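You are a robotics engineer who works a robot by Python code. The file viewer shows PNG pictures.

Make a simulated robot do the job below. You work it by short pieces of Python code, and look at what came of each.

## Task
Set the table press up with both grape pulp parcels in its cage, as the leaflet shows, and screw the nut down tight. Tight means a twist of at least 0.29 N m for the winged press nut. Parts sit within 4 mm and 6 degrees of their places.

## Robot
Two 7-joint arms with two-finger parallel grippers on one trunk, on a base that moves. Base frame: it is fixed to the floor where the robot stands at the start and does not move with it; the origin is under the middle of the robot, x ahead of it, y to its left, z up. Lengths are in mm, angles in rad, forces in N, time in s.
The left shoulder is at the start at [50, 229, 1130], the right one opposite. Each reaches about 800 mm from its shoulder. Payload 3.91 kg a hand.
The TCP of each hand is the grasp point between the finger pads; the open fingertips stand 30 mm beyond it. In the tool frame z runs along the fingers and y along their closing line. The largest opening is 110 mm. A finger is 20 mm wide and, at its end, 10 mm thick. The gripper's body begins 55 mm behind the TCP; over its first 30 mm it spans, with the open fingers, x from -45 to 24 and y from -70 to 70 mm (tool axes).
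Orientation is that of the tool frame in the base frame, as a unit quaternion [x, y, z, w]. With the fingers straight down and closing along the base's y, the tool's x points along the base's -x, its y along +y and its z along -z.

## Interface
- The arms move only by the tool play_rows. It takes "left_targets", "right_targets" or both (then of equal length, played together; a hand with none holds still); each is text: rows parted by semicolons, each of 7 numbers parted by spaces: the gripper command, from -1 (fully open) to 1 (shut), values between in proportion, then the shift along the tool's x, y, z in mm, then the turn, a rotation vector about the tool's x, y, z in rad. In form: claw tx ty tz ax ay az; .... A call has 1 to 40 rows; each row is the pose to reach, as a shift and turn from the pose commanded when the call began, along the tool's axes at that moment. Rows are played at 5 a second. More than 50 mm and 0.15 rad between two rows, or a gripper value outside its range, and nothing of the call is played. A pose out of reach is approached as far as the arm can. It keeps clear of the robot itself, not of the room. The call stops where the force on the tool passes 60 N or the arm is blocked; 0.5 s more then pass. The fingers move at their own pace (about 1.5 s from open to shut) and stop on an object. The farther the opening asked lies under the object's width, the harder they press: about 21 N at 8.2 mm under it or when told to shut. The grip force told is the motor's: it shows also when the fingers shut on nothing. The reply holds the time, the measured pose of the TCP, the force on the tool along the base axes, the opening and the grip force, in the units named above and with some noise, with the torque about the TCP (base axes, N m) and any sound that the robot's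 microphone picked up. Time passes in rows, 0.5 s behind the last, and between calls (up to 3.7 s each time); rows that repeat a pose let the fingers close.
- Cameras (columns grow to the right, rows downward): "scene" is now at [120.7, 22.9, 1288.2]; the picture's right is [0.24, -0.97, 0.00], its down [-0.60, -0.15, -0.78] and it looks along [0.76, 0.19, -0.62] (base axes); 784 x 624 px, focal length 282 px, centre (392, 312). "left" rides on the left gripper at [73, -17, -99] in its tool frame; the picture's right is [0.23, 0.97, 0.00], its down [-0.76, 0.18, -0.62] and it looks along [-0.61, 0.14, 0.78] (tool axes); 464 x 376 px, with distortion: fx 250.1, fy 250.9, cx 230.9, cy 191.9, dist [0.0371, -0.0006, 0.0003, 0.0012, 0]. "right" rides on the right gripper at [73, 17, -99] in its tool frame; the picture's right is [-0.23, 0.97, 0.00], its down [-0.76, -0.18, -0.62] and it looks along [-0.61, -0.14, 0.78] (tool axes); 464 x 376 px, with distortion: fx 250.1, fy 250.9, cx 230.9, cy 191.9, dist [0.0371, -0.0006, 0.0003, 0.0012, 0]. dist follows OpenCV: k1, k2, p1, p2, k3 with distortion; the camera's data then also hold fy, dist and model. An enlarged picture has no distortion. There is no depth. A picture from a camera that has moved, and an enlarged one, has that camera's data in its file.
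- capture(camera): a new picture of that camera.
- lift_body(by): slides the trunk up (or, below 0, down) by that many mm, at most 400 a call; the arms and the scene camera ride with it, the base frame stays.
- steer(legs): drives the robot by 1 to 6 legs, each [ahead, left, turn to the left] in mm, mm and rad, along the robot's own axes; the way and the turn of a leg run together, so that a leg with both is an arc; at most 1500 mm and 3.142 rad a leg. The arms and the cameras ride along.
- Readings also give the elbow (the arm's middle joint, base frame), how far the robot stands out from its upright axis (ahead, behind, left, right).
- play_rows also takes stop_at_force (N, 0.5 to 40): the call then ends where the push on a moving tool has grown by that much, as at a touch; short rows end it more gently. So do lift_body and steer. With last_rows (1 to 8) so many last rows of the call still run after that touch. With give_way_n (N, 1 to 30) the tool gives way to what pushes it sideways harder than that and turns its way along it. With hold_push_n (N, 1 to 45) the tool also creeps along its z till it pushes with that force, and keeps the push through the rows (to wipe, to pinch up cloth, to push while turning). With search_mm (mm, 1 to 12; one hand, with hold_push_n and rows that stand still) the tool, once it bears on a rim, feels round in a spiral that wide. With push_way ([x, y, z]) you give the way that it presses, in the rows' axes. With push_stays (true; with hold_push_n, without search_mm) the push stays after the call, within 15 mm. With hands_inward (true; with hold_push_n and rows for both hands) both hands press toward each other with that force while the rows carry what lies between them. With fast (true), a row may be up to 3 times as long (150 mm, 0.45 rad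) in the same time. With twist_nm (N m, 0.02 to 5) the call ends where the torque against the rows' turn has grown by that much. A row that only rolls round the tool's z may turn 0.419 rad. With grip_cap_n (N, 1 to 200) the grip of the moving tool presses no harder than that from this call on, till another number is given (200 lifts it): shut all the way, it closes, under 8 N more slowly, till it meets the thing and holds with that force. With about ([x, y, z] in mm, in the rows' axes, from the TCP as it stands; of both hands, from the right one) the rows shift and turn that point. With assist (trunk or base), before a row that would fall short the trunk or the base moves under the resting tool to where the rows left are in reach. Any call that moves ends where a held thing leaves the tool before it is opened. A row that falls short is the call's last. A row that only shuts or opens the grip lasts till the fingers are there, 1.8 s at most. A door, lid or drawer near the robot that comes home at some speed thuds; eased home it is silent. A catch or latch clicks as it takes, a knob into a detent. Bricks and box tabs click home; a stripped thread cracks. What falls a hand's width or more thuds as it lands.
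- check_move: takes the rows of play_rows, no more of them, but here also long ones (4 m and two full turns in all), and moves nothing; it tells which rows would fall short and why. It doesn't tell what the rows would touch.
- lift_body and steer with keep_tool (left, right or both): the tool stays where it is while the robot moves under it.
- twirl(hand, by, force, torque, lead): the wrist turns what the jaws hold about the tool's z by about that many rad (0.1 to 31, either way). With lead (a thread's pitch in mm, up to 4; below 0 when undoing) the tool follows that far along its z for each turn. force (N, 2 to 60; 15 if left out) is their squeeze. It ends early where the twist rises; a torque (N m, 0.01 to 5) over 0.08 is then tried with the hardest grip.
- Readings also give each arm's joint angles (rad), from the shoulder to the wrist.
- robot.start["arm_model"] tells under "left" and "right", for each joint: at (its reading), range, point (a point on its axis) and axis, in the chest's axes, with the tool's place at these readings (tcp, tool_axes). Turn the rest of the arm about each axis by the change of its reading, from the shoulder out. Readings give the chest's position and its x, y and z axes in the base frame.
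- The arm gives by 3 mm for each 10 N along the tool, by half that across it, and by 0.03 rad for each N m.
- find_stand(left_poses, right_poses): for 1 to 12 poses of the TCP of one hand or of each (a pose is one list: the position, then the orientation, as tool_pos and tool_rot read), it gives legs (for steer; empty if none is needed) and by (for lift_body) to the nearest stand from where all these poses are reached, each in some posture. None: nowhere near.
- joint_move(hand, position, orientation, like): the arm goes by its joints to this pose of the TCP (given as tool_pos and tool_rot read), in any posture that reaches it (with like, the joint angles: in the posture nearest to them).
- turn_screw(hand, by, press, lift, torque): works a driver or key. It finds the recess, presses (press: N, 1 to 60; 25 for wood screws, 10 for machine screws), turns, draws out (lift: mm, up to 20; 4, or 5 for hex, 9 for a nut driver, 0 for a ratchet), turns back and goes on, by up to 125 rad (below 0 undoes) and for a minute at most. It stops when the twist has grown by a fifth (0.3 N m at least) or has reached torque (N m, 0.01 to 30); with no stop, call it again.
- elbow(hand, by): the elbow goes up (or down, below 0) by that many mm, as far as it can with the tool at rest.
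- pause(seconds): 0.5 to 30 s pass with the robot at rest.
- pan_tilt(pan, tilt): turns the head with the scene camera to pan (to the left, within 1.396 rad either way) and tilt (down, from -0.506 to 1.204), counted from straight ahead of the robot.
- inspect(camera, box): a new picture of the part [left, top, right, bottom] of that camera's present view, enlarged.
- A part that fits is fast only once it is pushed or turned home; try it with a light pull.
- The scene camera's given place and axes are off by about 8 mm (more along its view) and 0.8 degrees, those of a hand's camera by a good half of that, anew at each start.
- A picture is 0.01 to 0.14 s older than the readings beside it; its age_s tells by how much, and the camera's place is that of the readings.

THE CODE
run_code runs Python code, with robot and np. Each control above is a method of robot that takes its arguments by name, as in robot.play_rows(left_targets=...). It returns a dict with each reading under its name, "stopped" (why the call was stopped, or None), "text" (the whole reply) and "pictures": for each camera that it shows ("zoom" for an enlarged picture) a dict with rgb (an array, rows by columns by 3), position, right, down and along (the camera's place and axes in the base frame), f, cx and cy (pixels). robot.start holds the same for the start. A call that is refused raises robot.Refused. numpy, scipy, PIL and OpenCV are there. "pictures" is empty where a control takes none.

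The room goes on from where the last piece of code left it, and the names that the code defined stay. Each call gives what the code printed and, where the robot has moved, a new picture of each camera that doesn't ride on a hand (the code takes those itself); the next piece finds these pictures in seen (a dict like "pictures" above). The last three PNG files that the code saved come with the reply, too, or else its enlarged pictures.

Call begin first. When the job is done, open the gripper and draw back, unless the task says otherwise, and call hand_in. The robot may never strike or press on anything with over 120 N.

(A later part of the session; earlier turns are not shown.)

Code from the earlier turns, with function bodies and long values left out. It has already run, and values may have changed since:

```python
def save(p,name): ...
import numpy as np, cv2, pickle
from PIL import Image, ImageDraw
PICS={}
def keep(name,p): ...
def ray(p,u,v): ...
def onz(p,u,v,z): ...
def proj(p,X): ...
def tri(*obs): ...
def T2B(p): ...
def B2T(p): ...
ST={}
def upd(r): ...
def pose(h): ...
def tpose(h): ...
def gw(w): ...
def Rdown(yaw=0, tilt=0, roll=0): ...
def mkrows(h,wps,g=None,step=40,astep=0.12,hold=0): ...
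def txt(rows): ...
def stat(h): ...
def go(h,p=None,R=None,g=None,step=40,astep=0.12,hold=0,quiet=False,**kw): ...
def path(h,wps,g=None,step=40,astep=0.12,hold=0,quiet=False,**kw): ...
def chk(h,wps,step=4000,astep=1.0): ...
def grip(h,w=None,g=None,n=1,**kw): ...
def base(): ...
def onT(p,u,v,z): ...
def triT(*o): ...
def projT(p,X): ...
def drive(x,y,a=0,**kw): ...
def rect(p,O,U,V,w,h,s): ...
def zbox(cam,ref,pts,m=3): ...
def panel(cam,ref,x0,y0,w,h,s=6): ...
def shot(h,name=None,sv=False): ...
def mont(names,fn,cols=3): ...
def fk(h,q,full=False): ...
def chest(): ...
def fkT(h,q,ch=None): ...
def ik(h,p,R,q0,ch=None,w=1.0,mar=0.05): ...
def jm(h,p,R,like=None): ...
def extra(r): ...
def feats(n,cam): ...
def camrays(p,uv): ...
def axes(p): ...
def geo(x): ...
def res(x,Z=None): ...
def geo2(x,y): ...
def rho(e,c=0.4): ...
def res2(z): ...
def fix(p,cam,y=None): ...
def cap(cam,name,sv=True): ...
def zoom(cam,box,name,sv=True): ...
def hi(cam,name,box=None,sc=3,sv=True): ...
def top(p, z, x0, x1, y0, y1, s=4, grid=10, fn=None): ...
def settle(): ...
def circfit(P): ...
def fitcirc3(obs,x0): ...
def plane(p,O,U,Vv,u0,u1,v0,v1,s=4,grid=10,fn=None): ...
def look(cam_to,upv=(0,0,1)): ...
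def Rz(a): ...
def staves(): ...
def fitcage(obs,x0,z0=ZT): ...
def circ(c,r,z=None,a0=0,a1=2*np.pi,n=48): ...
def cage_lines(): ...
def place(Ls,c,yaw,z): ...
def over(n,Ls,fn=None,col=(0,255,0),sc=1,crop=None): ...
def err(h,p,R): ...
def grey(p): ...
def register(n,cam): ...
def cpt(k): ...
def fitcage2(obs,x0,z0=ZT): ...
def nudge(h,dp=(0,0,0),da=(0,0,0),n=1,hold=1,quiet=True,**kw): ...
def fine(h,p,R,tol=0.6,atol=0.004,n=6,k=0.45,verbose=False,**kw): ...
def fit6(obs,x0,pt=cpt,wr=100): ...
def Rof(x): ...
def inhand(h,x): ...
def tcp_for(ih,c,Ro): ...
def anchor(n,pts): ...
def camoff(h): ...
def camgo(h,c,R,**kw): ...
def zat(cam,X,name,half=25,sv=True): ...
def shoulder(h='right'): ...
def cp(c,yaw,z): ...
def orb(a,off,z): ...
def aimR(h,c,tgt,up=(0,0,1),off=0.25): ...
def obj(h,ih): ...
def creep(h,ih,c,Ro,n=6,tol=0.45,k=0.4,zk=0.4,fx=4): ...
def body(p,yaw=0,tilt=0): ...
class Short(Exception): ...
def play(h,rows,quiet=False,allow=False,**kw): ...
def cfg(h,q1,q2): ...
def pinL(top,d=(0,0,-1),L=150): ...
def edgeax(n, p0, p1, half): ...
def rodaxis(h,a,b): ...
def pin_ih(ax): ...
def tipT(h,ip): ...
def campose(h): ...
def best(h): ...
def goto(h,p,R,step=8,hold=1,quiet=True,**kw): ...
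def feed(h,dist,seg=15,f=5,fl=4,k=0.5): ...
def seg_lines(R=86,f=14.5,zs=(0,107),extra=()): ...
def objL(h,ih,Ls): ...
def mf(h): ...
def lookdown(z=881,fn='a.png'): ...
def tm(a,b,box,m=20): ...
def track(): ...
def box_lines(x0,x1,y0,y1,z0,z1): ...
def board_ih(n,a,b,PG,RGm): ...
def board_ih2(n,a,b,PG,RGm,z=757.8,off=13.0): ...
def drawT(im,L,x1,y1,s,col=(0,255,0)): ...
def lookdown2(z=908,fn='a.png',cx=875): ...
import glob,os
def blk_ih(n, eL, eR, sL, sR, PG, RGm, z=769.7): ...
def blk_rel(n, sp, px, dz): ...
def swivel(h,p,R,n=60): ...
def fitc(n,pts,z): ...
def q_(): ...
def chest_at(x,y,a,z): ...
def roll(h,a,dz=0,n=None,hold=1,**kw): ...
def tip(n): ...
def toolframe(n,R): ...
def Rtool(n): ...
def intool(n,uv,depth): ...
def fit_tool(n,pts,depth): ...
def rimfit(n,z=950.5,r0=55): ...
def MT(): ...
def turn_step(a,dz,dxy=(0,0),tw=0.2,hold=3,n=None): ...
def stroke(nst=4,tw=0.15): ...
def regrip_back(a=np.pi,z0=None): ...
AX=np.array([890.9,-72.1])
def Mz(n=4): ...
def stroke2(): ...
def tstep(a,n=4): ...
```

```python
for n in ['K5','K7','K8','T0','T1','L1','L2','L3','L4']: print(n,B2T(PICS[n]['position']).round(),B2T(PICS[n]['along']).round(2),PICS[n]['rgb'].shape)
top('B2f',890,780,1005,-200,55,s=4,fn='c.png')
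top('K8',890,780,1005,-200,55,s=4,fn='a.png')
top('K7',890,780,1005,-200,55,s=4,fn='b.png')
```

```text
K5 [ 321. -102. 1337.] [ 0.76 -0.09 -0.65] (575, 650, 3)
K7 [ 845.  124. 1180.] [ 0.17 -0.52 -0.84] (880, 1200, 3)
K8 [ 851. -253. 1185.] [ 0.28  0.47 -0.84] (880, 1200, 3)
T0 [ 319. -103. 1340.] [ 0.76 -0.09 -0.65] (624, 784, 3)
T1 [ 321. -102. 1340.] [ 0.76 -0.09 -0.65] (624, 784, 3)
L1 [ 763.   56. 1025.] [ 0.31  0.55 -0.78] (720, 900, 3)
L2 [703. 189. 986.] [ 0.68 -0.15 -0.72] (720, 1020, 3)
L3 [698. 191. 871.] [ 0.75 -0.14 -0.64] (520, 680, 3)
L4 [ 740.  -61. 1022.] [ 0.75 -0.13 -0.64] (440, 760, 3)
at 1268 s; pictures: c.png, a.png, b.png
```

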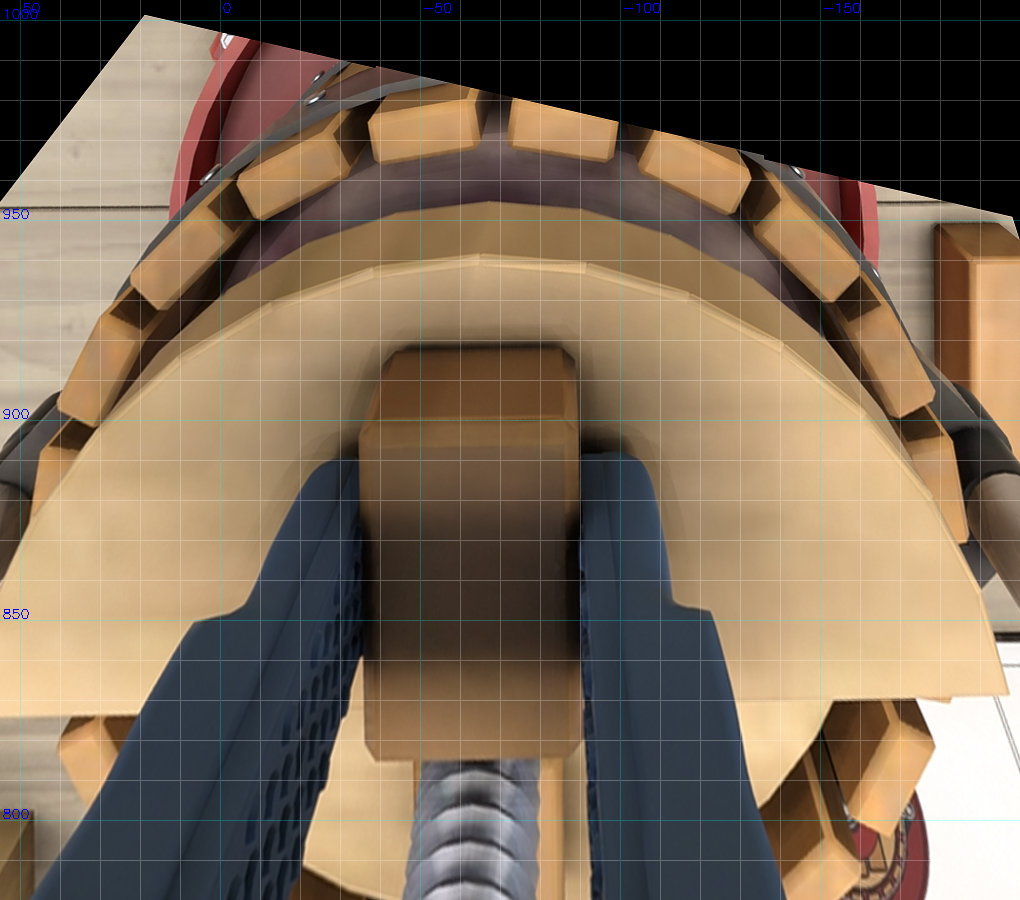

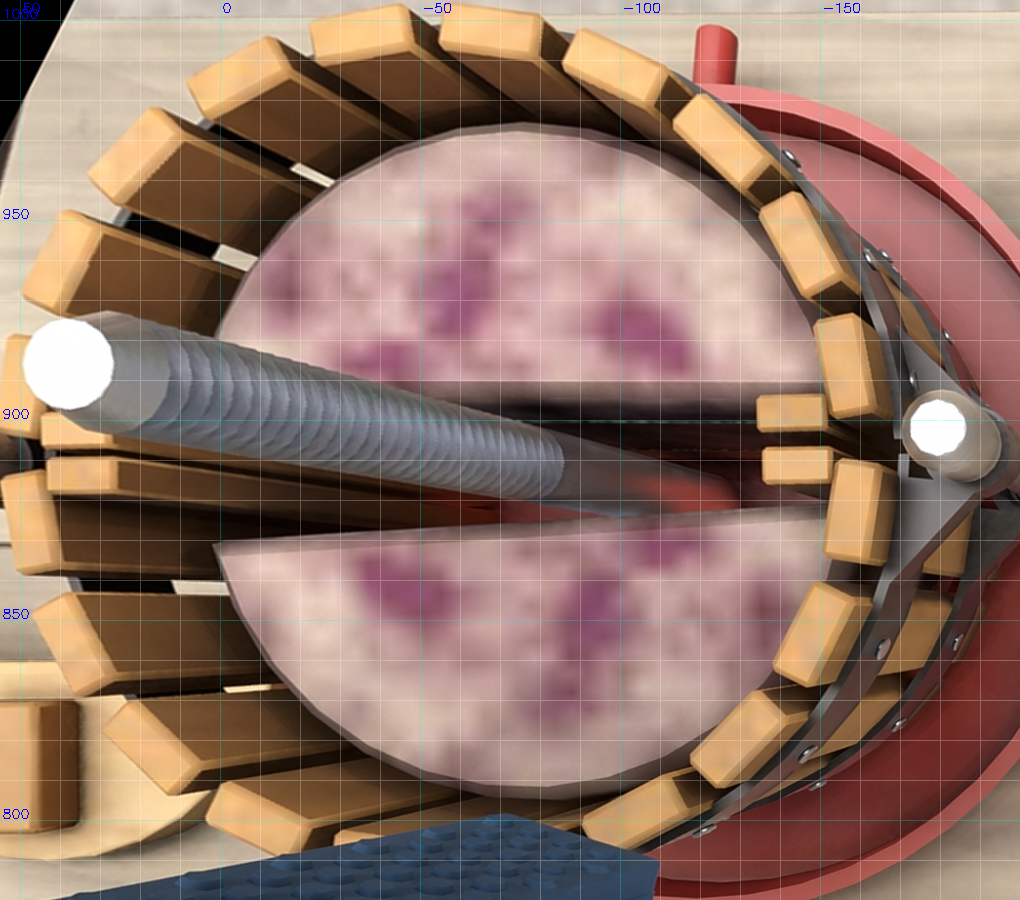

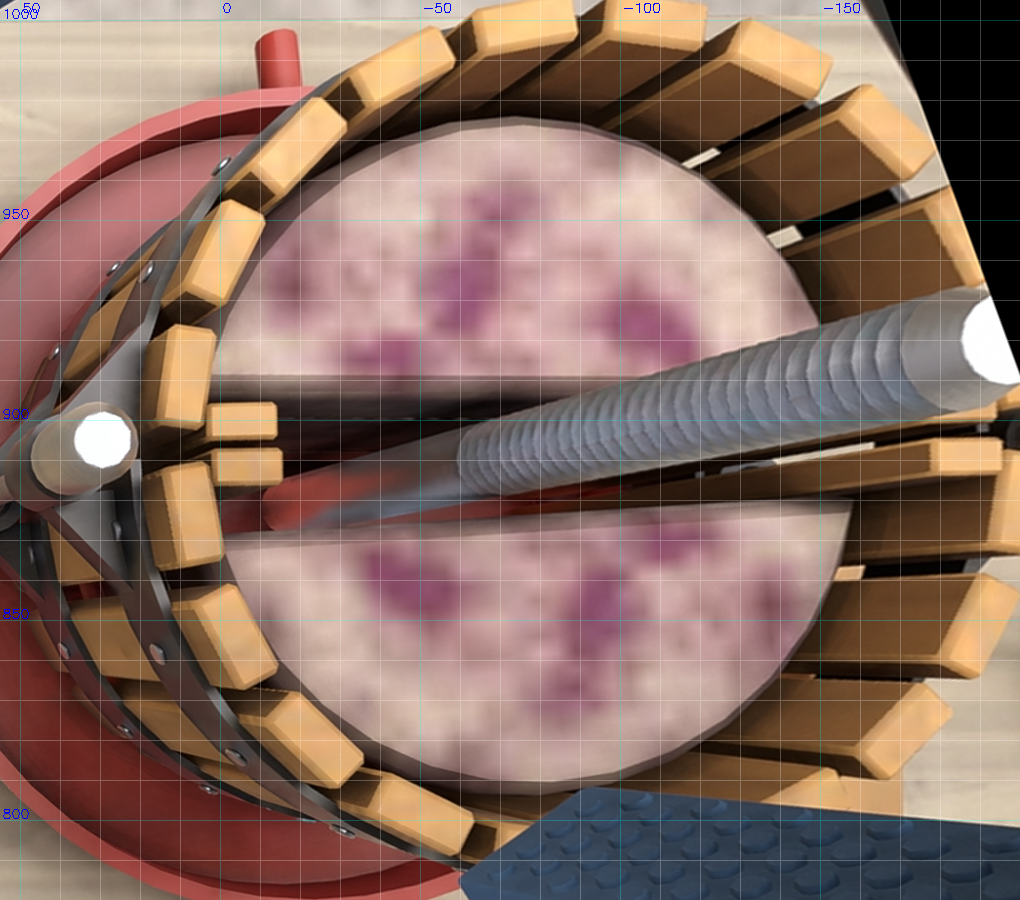

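```python
import time; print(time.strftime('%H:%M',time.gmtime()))
RL=Rdown(0.25,-0.2)
def peek(name,c):
    camgo('right',[c[0],c[1],1185],RL,g=gw(20),hold=3,quiet=True); print(best('right')[0].round(),B2T(ST['right_elbow']).round())
    p=cap('right',name+'_',sv=False); uv=projT(name+'_',np.array([[c[0],c[1],770.]]))[0]; print(uv)
    l=int(uv[0]-70); t=int(max(0,uv[1]-70))
    hi('right',name,(l,t,l+140,t+140),sc=6,sv=False)
peek('GL',[890,36]); peek('GR',[892,-180])
top('GL',771,820,960,-20,50,s=7,fn='a.png'); top('GR',771,820,960,-195,-125,s=7,fn='b.png')
Image.fromarray(np.hstack([np.array(Image.open('a.png')),np.array(Image.open('b.png'))])).save('c.png'); os.remove('a.png'); os.remove('b.png')
```

```text
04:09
  >> right hand out of reach, approached as far as the arm can: row 1 (row 1: joint 6 at its end (1 is at the shoulder); short by 11.0 mm and 0.0 rad)
right t 1269.6 p [ 913.2  -54.2 1111.5] z [-0.249 -0.053 -0.967] yaw 0.233 w 26.9 gf 0.1 F [-0.1 -0.9 -0.3] M [ 0.01 -0.04  0.01] stop: None
Traceback (most recent call last):
  File "code55", line 6, in camgo
    p=np.array(c,float)-R@camoff(h); return go(h,p,R,**kw)
                                            ~~^^^^^^^^^^^^
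  File "code5", line 50, in go
    return path(h,[(p,R)],g,step,astep,hold,quiet,**kw)
  File "code5", line 54, in path
    return play(h,rows,quiet,**kw)
  File "code72", line 7, in play
    stat(h); raise Short(h)
             ^^^^^^^^^^^^^^
Short: right
at 1270 s; pictures: scene
```

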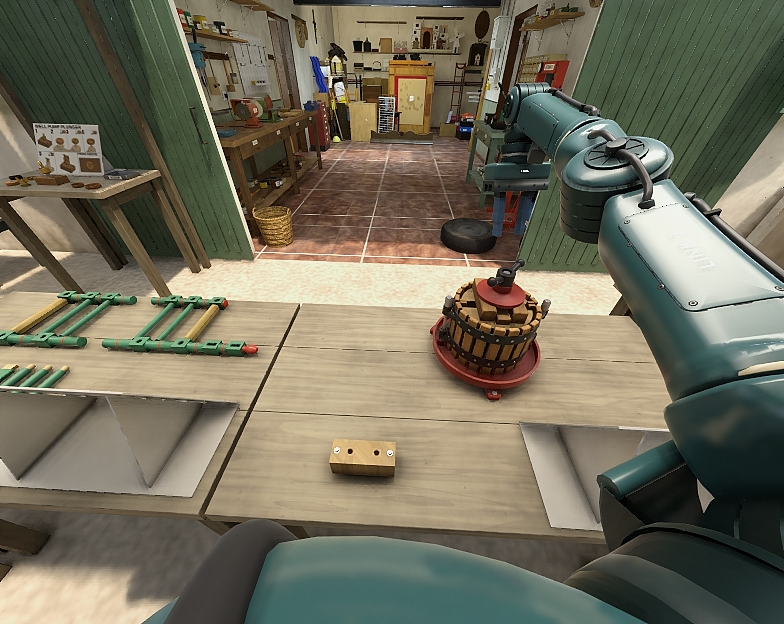

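```python
go('right',[850,-60,1095],Rdown(0.25,0.0),quiet=True)
go('right',[830,-20,1090],Rdown(2.0,0.0),quiet=True); q_()
RL=Rdown(2.9,-0.2)
wp=[(np.array([c[0],c[1],1175.])-RL@camoff('right'),RL) for c in ([890,36],[892,-180])]; print([w[0].round() for w in wp])
r=chk('right',wp)
def peek(name,c):
    camgo('right',[c[0],c[1],1175],RL,g=gw(20),hold=3,quiet=True); print(best('right')[0].round(),B2T(ST['right_elbow']).round())
    p=cap('right',name+'_',sv=False); uv=projT(name+'_',np.array([[c[0],c[1],770.]]))[0]; print(uv)
    l=int(uv[0]-70); t=int(max(0,uv[1]-70))
    hi('right',name,(l,t,l+140,t+140),sc=6,sv=False)
if 'every row' in r['text']:
    peek('GL',[890,36]); peek('GR',[892,-180])
    Image.fromarray(np.hstack([top('GL',771,820,960,-20,50,s=7),top('GR',771,820,960,-195,-125,s=7)])).save('c.png')
```

```text
[ 2.02  1.03 -1.9   1.46  1.8  -1.66 -1.2 ] [ 615. -221. 1248.]
[array([ 838.,   62., 1066.]), array([ 840., -154., 1066.])]
every row is in reach
[ 838.   60. 1067.] [ 633. -175. 1250.]
[242.534  57.945]
[ 838. -152. 1066.] [ 547. -292. 1208.]
[244.478  56.642]
at 1279 s; pictures: scene, c.png
```

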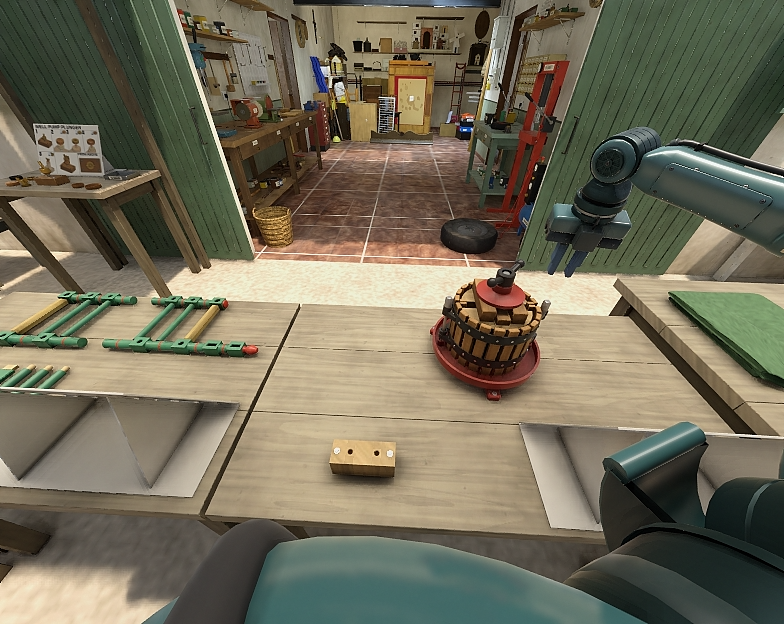

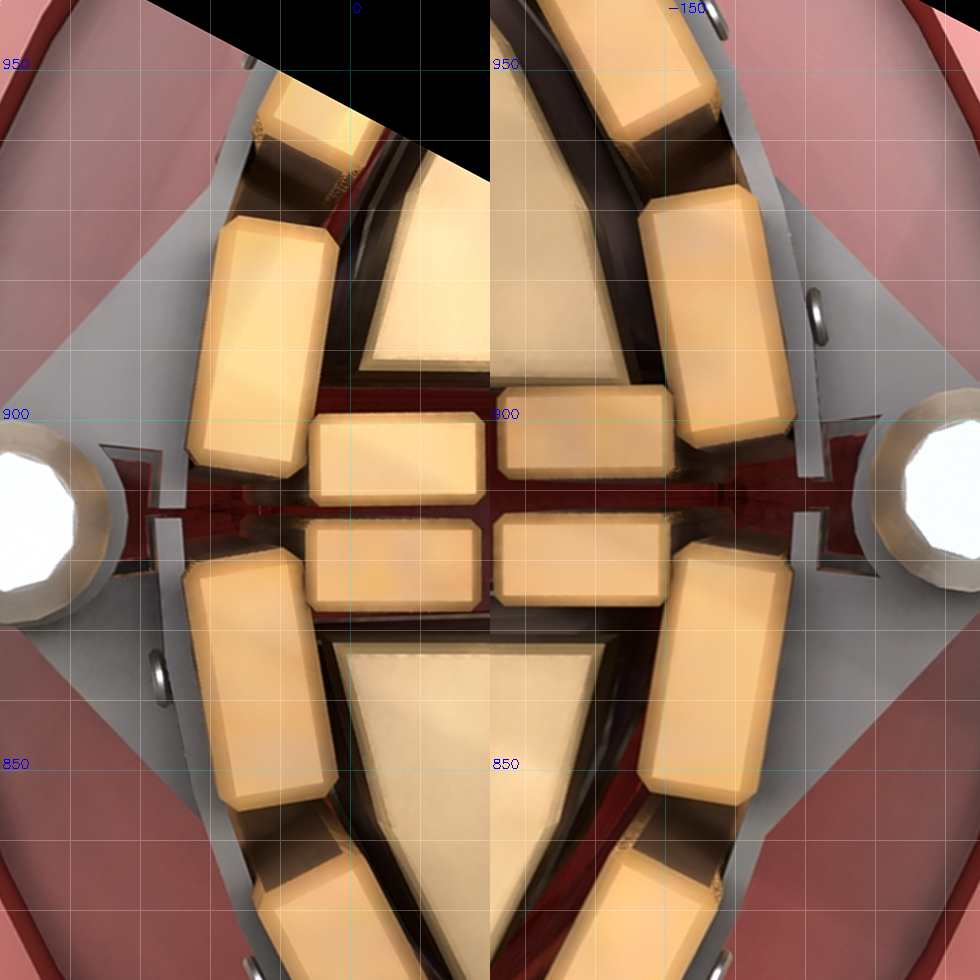

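```python
def bright(im,g=0.45): return (255*(im/255.)**g).astype(np.uint8)
peek('GR',[890,-166]); peek('GL',[886,22])
def both(z):
    ims=[]
    for n,y0,y1 in(('GL',-25,35),('GR',-180,-120)):
        q=dict(PICS[n]); q['rgb']=bright(q['rgb']); PICS['_t']=q; ims.append(top('_t',z,830,950,y0,y1,s=9,grid=0))
    return np.hstack(ims)
Image.fromarray(both(771)).save('c.png'); print(B2T(PICS['GL']['position']),B2T(PICS['GR']['position']))
```

```text
[ 838. -140. 1064.] [ 549. -290. 1213.]
[243.306  59.398]
[ 835.   48. 1067.] [ 631. -187. 1247.]
[243.364  58.417]
[ 887.162   20.543 1175.618] [ 891.085 -165.879 1173.321]
at 1281 s; pictures: scene, c.png
```

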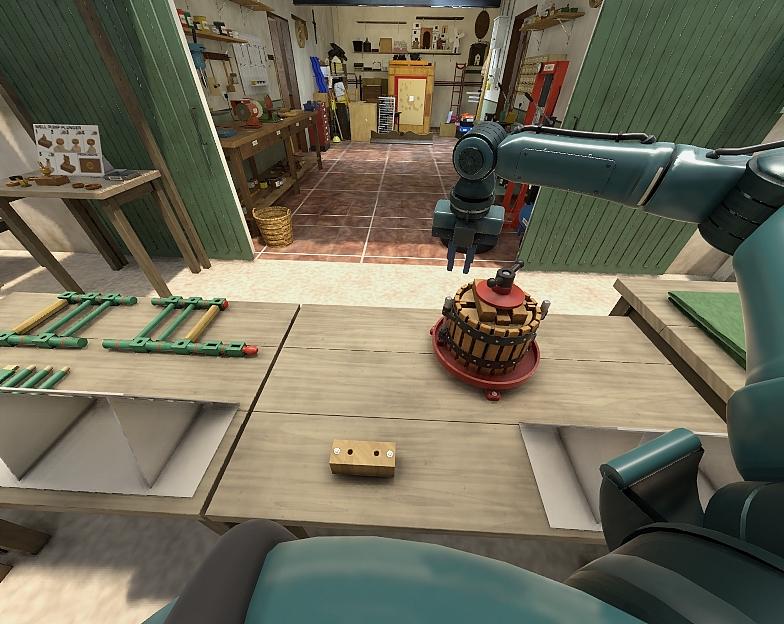

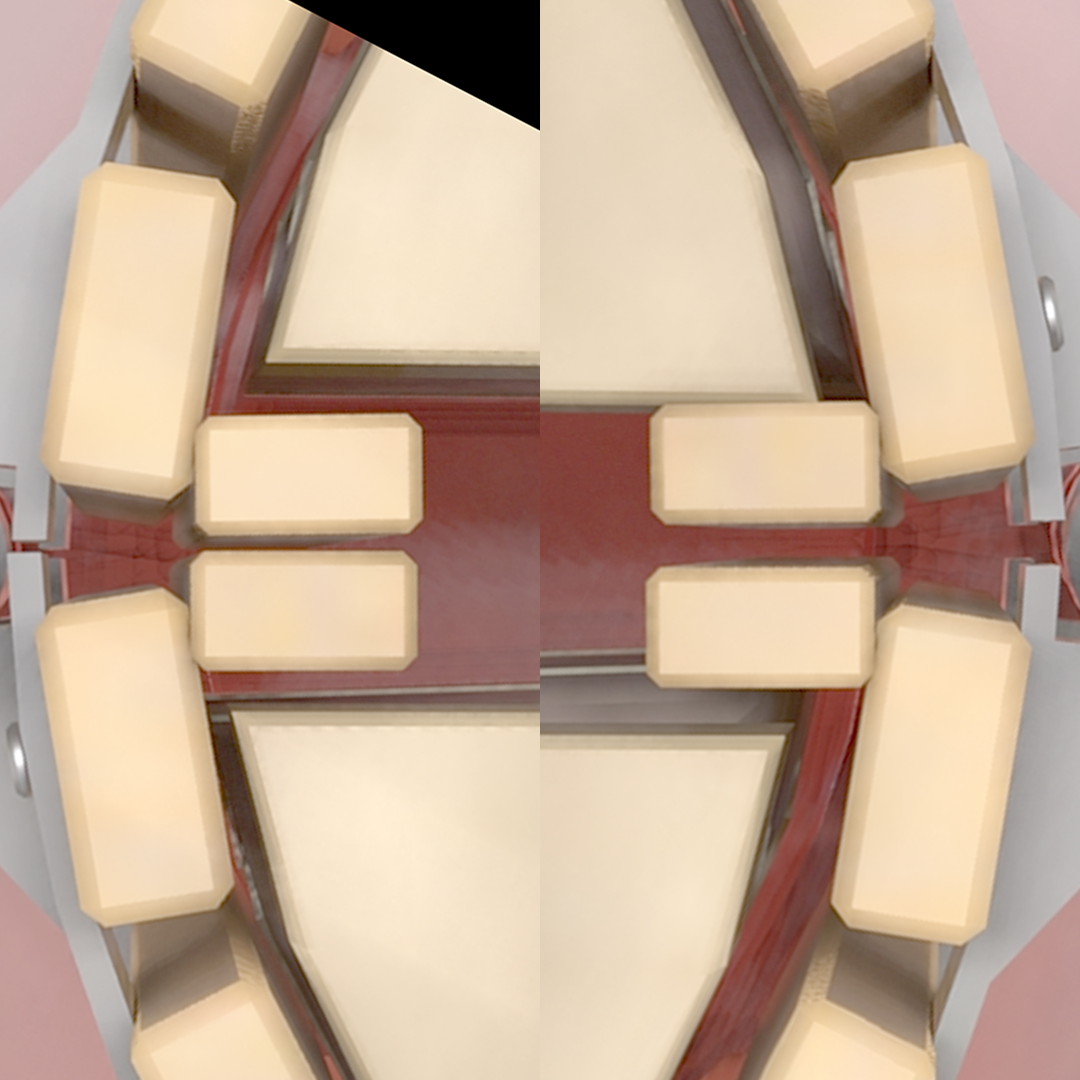

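```python
def peek2(name,c,R,zc=1135,w=45):
    tp=np.array([c[0],c[1],zc])-R@camoff('right')
    go('right',tp+[0,0,max(0,1062-tp[2])],R,g=gw(20),quiet=True); go('right',tp,R,hold=3,quiet=True,stop_at_force=4)
    cap('right',name+'_',sv=False); uv=projT(name+'_',np.array([[c[0],c[1],770.]]))[0]
    l=int(uv[0]-w); t=int(max(0,uv[1]-w))
    hi('right',name,(l,t,l+2*w,t+2*w),sc=6,sv=False); print(name,B2T(PICS[name]['position']).round(1),best('right')[0].round())
def up_(): p=best('right')[0]; go('right',[p[0],p[1],1065],quiet=True)
def bt(n,x0,x1,y0,y1,s=10,z=771.5):
    q=dict(PICS[n]); q['rgb']=bright(q['rgb']); PICS['_t']=q; return top('_t',z,x0,x1,y0,y1,s=s,grid=0)
peek2('NL',[868,19],RL,zc=1150,w=55); up_()
peek2('FL',[912,19],RL,zc=1150,w=55); up_()
peek2('FR',[914,-163],RL,zc=1172,w=55); up_()
peek2('NR',[870,-163],RL,zc=1150,w=55); up_()
Image.fromarray(np.vstack([np.hstack([bt('FL',880,940,-20,35),bt('FR',880,940,-180,-125)]),np.hstack([bt('NL',840,900,-20,35),bt('NR',840,900,-180,-125)])])).save('c.png')
```

```text
NL [ 869.3   20.9 1146.7] [ 817.   47. 1038.]
FL [ 910.7   17.3 1151.6] [ 860.   45. 1042.]
FR [ 915.4 -164.  1171.1] [ 862. -137. 1062.]
NR [ 868.8 -163.6 1149.3] [ 817. -137. 1040.]
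at 1294 s; pictures: scene, c.png
```

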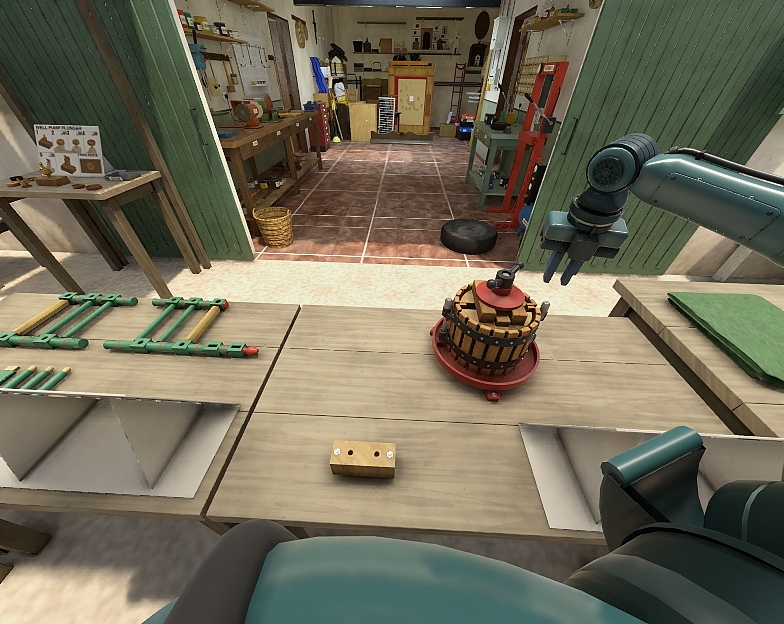

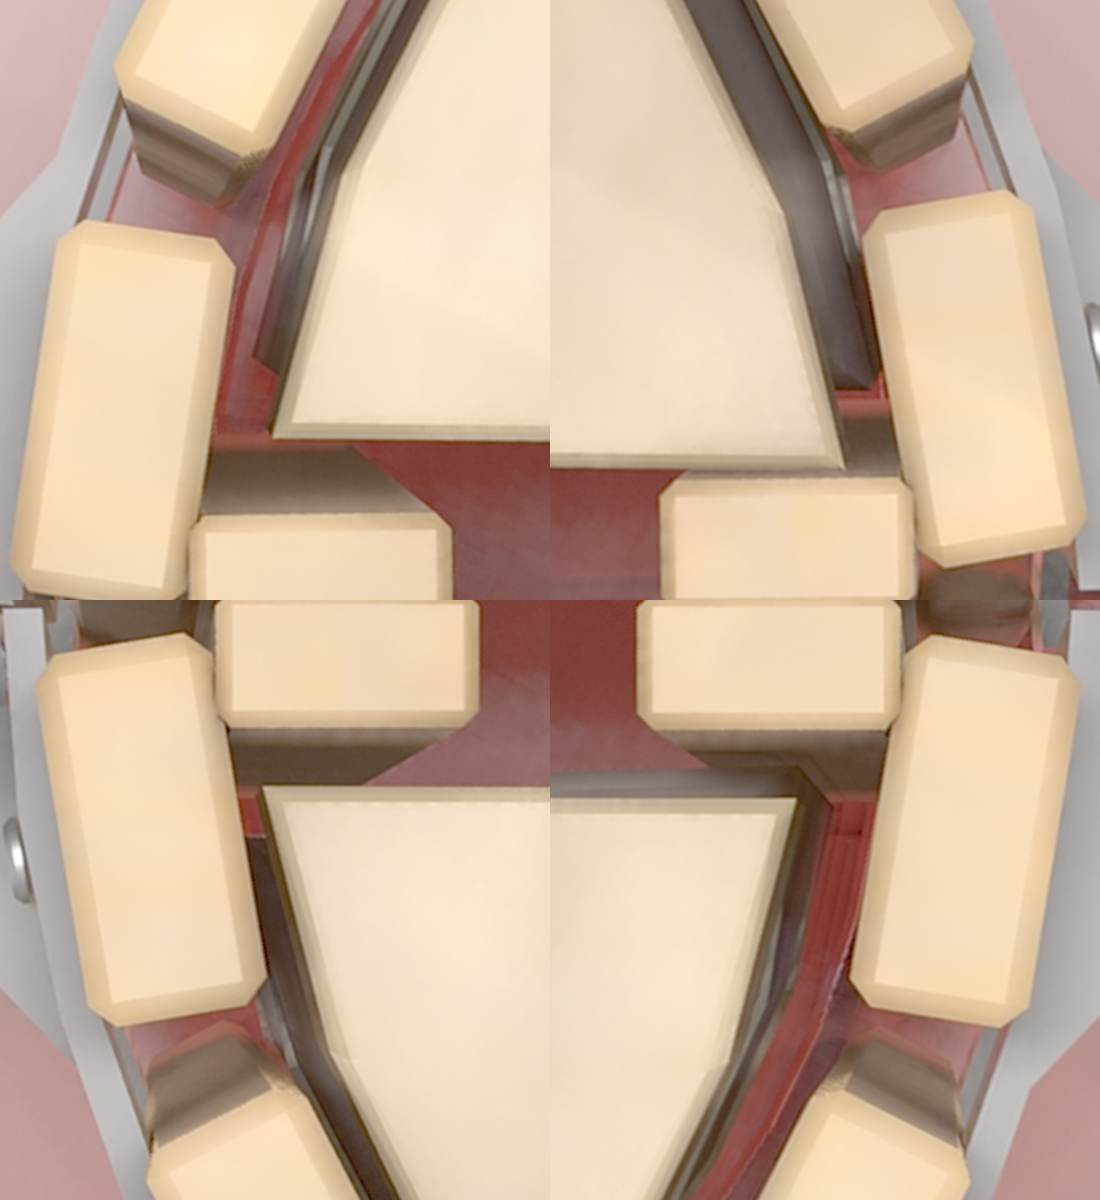

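```python
def peek3(name,c,R,zc=1130,w=38,N=4):
    tp=np.array([c[0],c[1],zc])-R@camoff('right')
    go('right',tp+[0,0,max(0,1062-tp[2])],R,g=gw(20),quiet=True); go('right',tp,R,hold=4,quiet=True,stop_at_force=4)
    cap('right',name+'_',sv=False); uv=projT(name+'_',np.array([[c[0],c[1],770.]]))[0]
    l=int(uv[0]-w); t=int(max(0,uv[1]-w)); qs=[dict(hi('right',name,(l,t,l+2*w,t+2*w),sc=6,sv=False)) for i in range(N)]
    q=dict(qs[0]); q['rgb']=np.mean([x['rgb'].astype(float) for x in qs],0).round().astype(np.uint8)
    for k in('position','right','down','along'): q[k]=np.mean([x[k] for x in qs],0)
    PICS[name]=q; print(name,B2T(q['position']).round(1),best('right')[0].round())
peek3('R2',[893,-162.5],RL,zc=1170); up_()
peek3('L2',[891,18.5],RL,zc=1150); up_()
Image.fromarray(np.hstack([bt('L2',840,940,-12,24,s=14),bt('R2',840,940,-168,-132,s=14)])).save('c.png')
```

```text
R2 [ 893.1 -163.3 1168.6] [ 841. -136. 1060.]
L2 [ 890.5   17.6 1150. ] [ 838.   45. 1042.]
at 1300 s; pictures: scene, c.png
```

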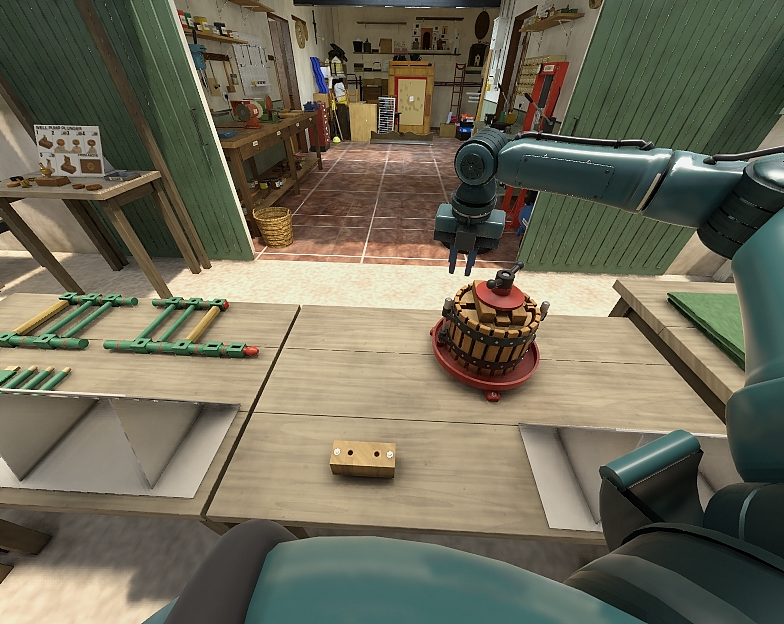

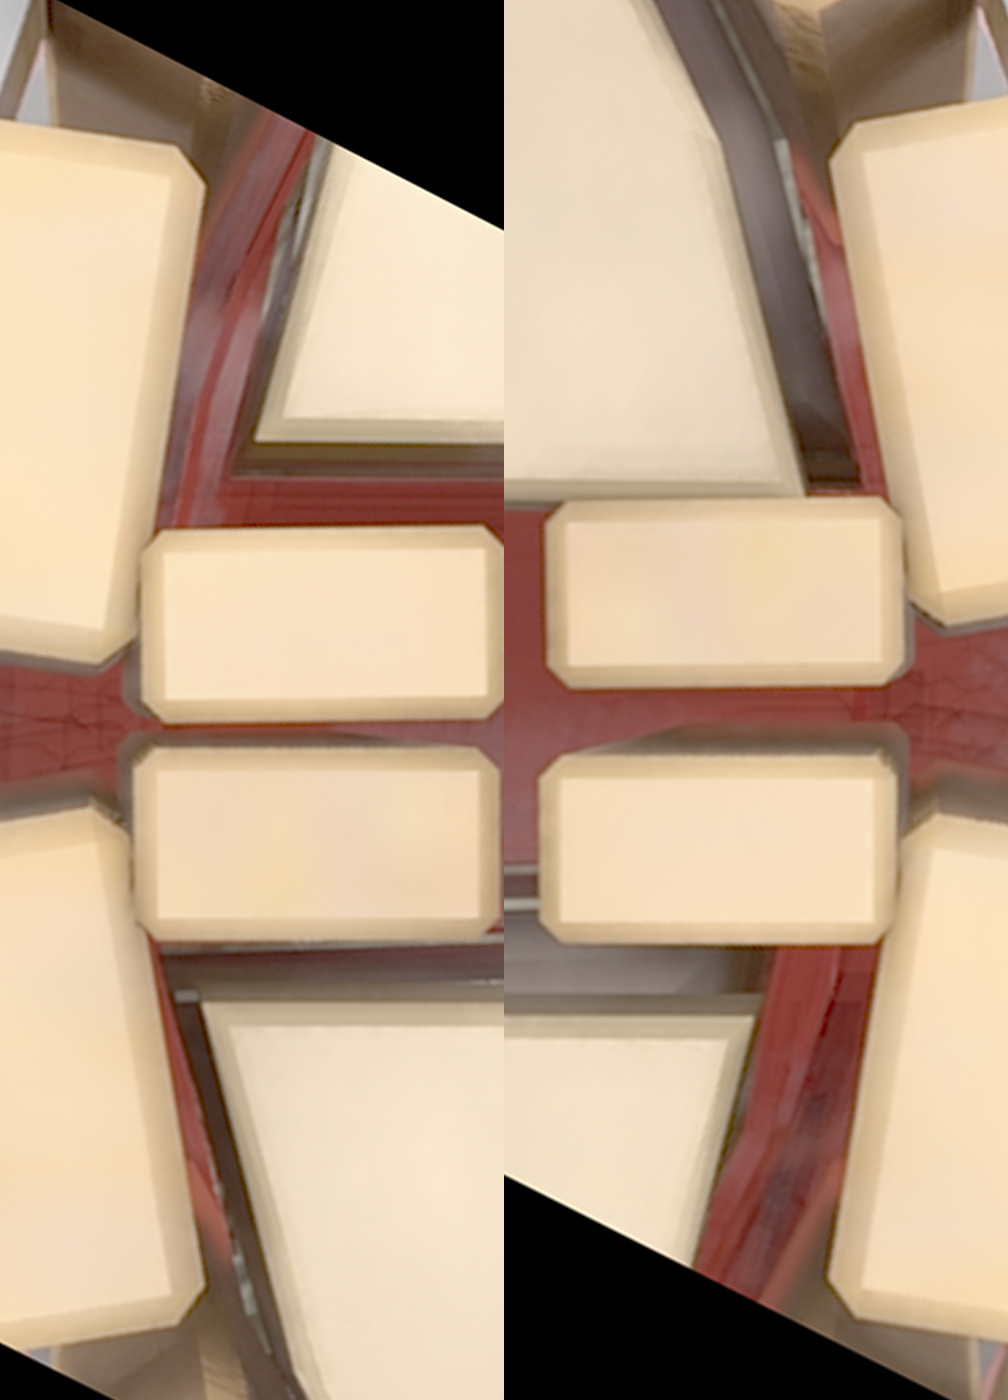

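```python
go('right',[860,-40,1075],Rdown(1.2,0),g=gw(56),quiet=True)
go('right',[AX[0],AX[1],1062],Rdown(-0.811,0),hold=2,quiet=True); q_()
goto('right',[AX[0],AX[1],1045],Rdown(-0.811,0),hold=2)
goto('right',[AX[0],AX[1],1016],Rdown(-0.811,0),step=5,hold=2,stop_at_force=4); q_()
hi('right','Ng',(120,40,360,260),sc=3)
```

```text
[ 1.94  0.98 -1.96  1.15  1.79 -1.58  1.34] [ 623. -205. 1242.]
  goto right [ 891.   -72.6 1044. ] err [-0.1  0.5  1. ] [ 0.    -0.005  0.003] F [-0.2  0.4 -0.1]
  goto right [ 890.2  -71.9 1015.2] err [ 0.7 -0.2  0.8] [-0.008  0.004  0.003] F [ 1.   1.  -0.6]
[ 1.88  1.   -2.    1.18  1.79 -1.47  1.35] [ 623. -207. 1226.]
at 1311 s; pictures: scene, Ng.png
```

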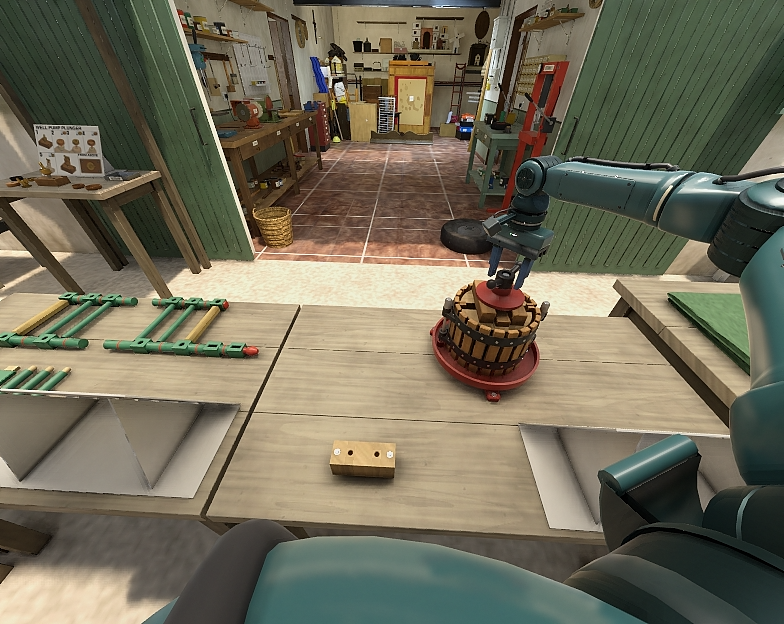

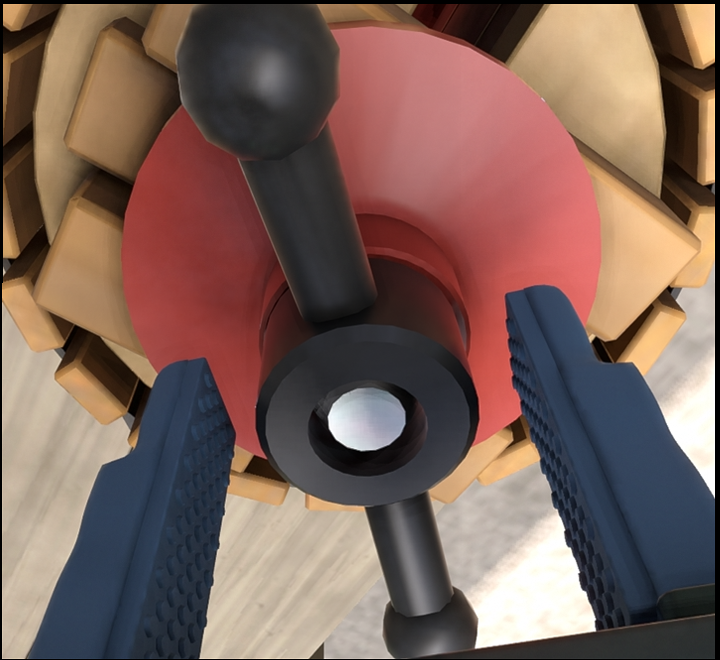

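```python
nudge('right',[0.4,0,1],[-0.005,0.003,0],hold=2)
grip('right',44,n=2,quiet=True); grip('right',g=1,n=2,quiet=True); nudge('right',hold=3); print(mf('right'),MT())
for i in range(5):
    play('right',[[1,0,0,0,0,0,0.008]]*2,True); print('q7 %.3f'%ST['right_joint angles'][6],MT())
    if MT()[2]>0.42: break
for a in (-0.03,-0.1,-0.2,-0.3,-0.4):
    r,F=turn_step(a,a*0.64,tw=None,hold=2)
a=-0.6-ST['right_joint angles'][6]; r,F=turn_step(a,a*0.64,tw=None)
hi('scene','S3',(440,255,560,365),sc=6,sv=True)
```

```text
[-0.3 -0.3  0.1] [-0.01  0.   -0.01]
q7 1.340 [0.05 0.04 0.3 ]
q7 1.340 [-0.03 -0.03  0.28]
q7 1.344 [0.05 0.02 0.48]
q7 1.34 [ 891.6  -73.  1017.2] [-0.004 -0.003] [-0.4 -0.1 -0.1] [ 0.01 -0.07 -0.09] w 38.3 
q7 1.25 [ 891.4  -72.6 1017.2] [-0.003  0.   ] [-1.8  0.6 -0.1] [ 0.04 -0.04 -0.38] w 38.0 
q7 1.04 [ 891.2  -72.7 1017.1] [-0.003 -0.002] [-1.7  2.2 -2.9] [-0.06 -0.01 -0.25] w 38.0 
q7 0.74 [ 890.6  -72.  1017.7] [-0.002 -0.   ] [-1.2  0.9 -0.6] [-0.01  0.01 -0.02] w 38.0 
q7 0.34 [ 891.   -72.3 1017.7] [-0.001 -0.002] [-4.   0.5 -0.5] [ 0.03 -0.08 -0.05] w 38.0 
q7 -0.60 [ 890.8  -72.3 1018.1] [ 0.    -0.004] [-3.6  0.9 -0.5] [ 0.03 -0.12 -0.05] w 38.0
at 1323 s; pictures: scene, S3.png
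```

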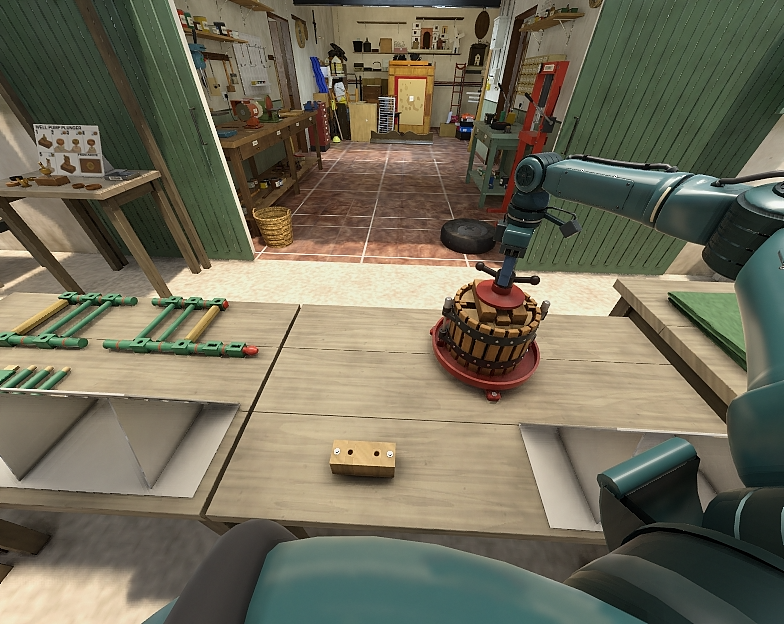

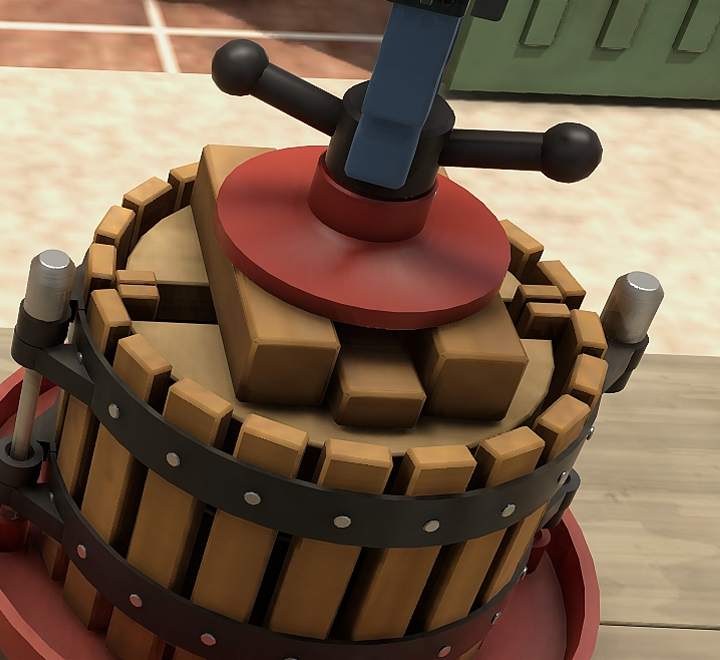

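```python
def unstroke(a=np.pi,nst=4):
    grip('right',44,n=2,quiet=True); grip('right',g=1,n=2,quiet=True); nudge('right',hold=3); F=mf('right'); print('grip',F,MT(),ST['right_grip_width'])
    for i in range(nst):
        dz=-a/nst*0.637+np.clip((0-F[2])*0.2,-0.8,0.8)
        r,F=turn_step(-a/nst,dz,np.clip(F[:2]*0.1,-0.5,0.5),tw=0.3)
        if r['stopped'] or np.linalg.norm(F)>14: return False
    return True
NB=978.6
for k in range(6):
    if not regrip_back(a=-np.pi,z0=NB+38.5): break
    if not unstroke(): break
    NB+=2
print(NB)
hi('right','Ng',(120,40,360,260),sc=3)
hi('scene','S2',(455,200,565,320),sc=6)
```

```text
back: q7 2.53 [ 891.   -72.7 1016.8] [0.002 0.004] None
grip [ 0.3 -0.2 -0. ] [ 0.    0.   -0.03] 37.6
q7 1.75 [ 891.4  -72.5 1019. ] [-0.001  0.005] [ 0.6 -3.2  2.2] [ 0.03 -0.01 -0.02] w 37.6 
q7 0.97 [ 891.3  -72.5 1019.1] [-0.002  0.002] [ 0.5  2.4 -1.6] [-0.01 -0.06 -0.06] w 37.6 
q7 0.18 [ 891.7  -71.6 1019.1] [0.001 0.002] [0.3 0.1 4.5] [ 0.02  0.1  -0.08] w 37.6 
q7 -0.60 [ 891.6  -71.5 1019.6] [-0.001  0.002] [3.2 2.8 0.2] [ 0.    0.06 -0.03] w 37.6 
back: q7 2.54 [ 889.3  -72.9 1018.4] [-0.    -0.002] None
grip [ 2.7 -0.7  0.2] [ 0.08 -0.12  0.03] 38.0
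q7 1.76 [ 891.1  -73.2 1018.5] [ 0.002 -0.   ] [ 0.3 -2.4  0. ] [0.   0.   0.01] w 38.0 
q7 0.96 [ 892.2  -72.8 1019.8] [0.001 0.001] [ 5.9 -0.2  0.3] [ 0.06  0.07 -0.04] w 38.0 
q7 0.19 [ 892.1  -71.7 1019.8] [0.002 0.002] [ 6.1 -0.3 -1. ] [ 0.04  0.03 -0.03] w 38.0 
q7 -0.59 [ 892.1  -71.3 1020.6] [-0.001  0.002] [-0.6  2.2 -2.4] [-0.04 -0.1   0.04] w 38.0 
back: q7 2.55 [ 888.3  -72.2 1018.5] [0.003 0.002] None
grip [ 4.8 -1.8  0.3] [-0.02 -0.07 -0.02] 37.8
q7 1.76 [ 891.9  -73.6 1019.3] [0.003 0.003] [ 3.1 -2.5 -0.1] [ 0.   -0.04 -0.01] w 37.8 
q7 0.96 [ 892.4  -72.9 1020.3] [0.    0.004] [ 3.2  0.  -2.4] [ 0.    0.   -0.05] w 37.8 
q7 0.18 [ 892.8  -71.1 1020.8] [-0.001  0.003] [ 1.6  1.9 -1.1] [ 0.02 -0.07 -0.02] w 37.8 
q7 -0.60 [ 892.4  -70.6 1021. ] [-0.002  0.002] [-1.3  6.6 -1.3] [-0.02 -0.01 -0.04] w 37.8 
back: q7 2.54 [ 891.6  -72.7 1023. ] [-0.002  0.001] None
grip [-0.7  2.7 -0. ] [ 0.01 -0.04 -0.02] 38.1
q7 1.76 [ 891.2  -72.8 1022.7] [-0.002  0.004] [ 0.4  2.8 -0.3] [-0.14 -0.01 -0.01] w 38.1 
q7 0.97 [ 891.2  -73.1 1023.5] [-0.  0.] [2.9 1.2 0.1] [0.2  0.   0.04] w 38.1 
q7 0.19 [ 891.5  -72.  1024.5] [-0. -0.] [ 2.5  2.3 -0.6] [0.08 0.04 0.  ] w 38.1 
q7 -0.59 [ 891.1  -72.7 1025.2] [-0. -0.] [-1.   2.7 -0.6] [-0.    0.03 -0.05] w 38.1 
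back: q7 2.55 [ 890.2  -70.9 1024.9] [0.003 0.   ] None
grip [3.4 0.  0.1] [ 0.03  0.11 -0.04] 37.9
q7 1.76 [ 890.3  -70.8 1025. ] [0.001 0.001] [-3.2  0.1  0.4] [-0.04 -0.12 -0.08] w 37.9 
q7 0.98 [ 890.6  -71.4 1025.7] [-0.002  0.003] [-4.7 -1.9  1. ] [ 0.01 -0.07 -0.03] w 37.9 
q7 0.19 [ 890.4  -72.6 1026.9] [-0.004 -0.001] [-3.5 -2.   1.9] [0.1  0.21 0.02] w 37.9 
q7 -0.59 [ 890.7  -73.1 1027. ] [-0.003 -0.004] [ 0.5 -4.1 -0.4] [ 0.03 -0.02  0.  ] w 37.9 
back: q7 2.55 [ 891.6  -73.3 1026.7] [0.004 0.001] None
grip [-2.5  0.9  0.2] [-0.1   0.02  0.05] 37.8
q7 1.76 [ 891.8  -73.2 1027.5] [0.002 0.002] [ 0.   0.1 -0.3] [-0.06  0.02 -0.02] w 37.8 
q7 0.98 [ 891.9  -72.5 1028.3] [0.    0.002] [ 3.   1.9 -0.7] [0.06 0.01 0.  ] w 37.8 
q7 0.19 [ 891.7  -71.9 1028.1] [0.002 0.003] [ 2.   2.2 -1.1] [ 0.11 -0.1  -0.01] w 37.8 
q7 -0.59 [ 890.6  -71.2 1028.4] [0.    0.003] [ 2.   2.4 -4. ] [ 0.21  0.04 -0.03] w 37.8 
990.6
at 1424 s; pictures: scene, Ng.png, S2.png
```

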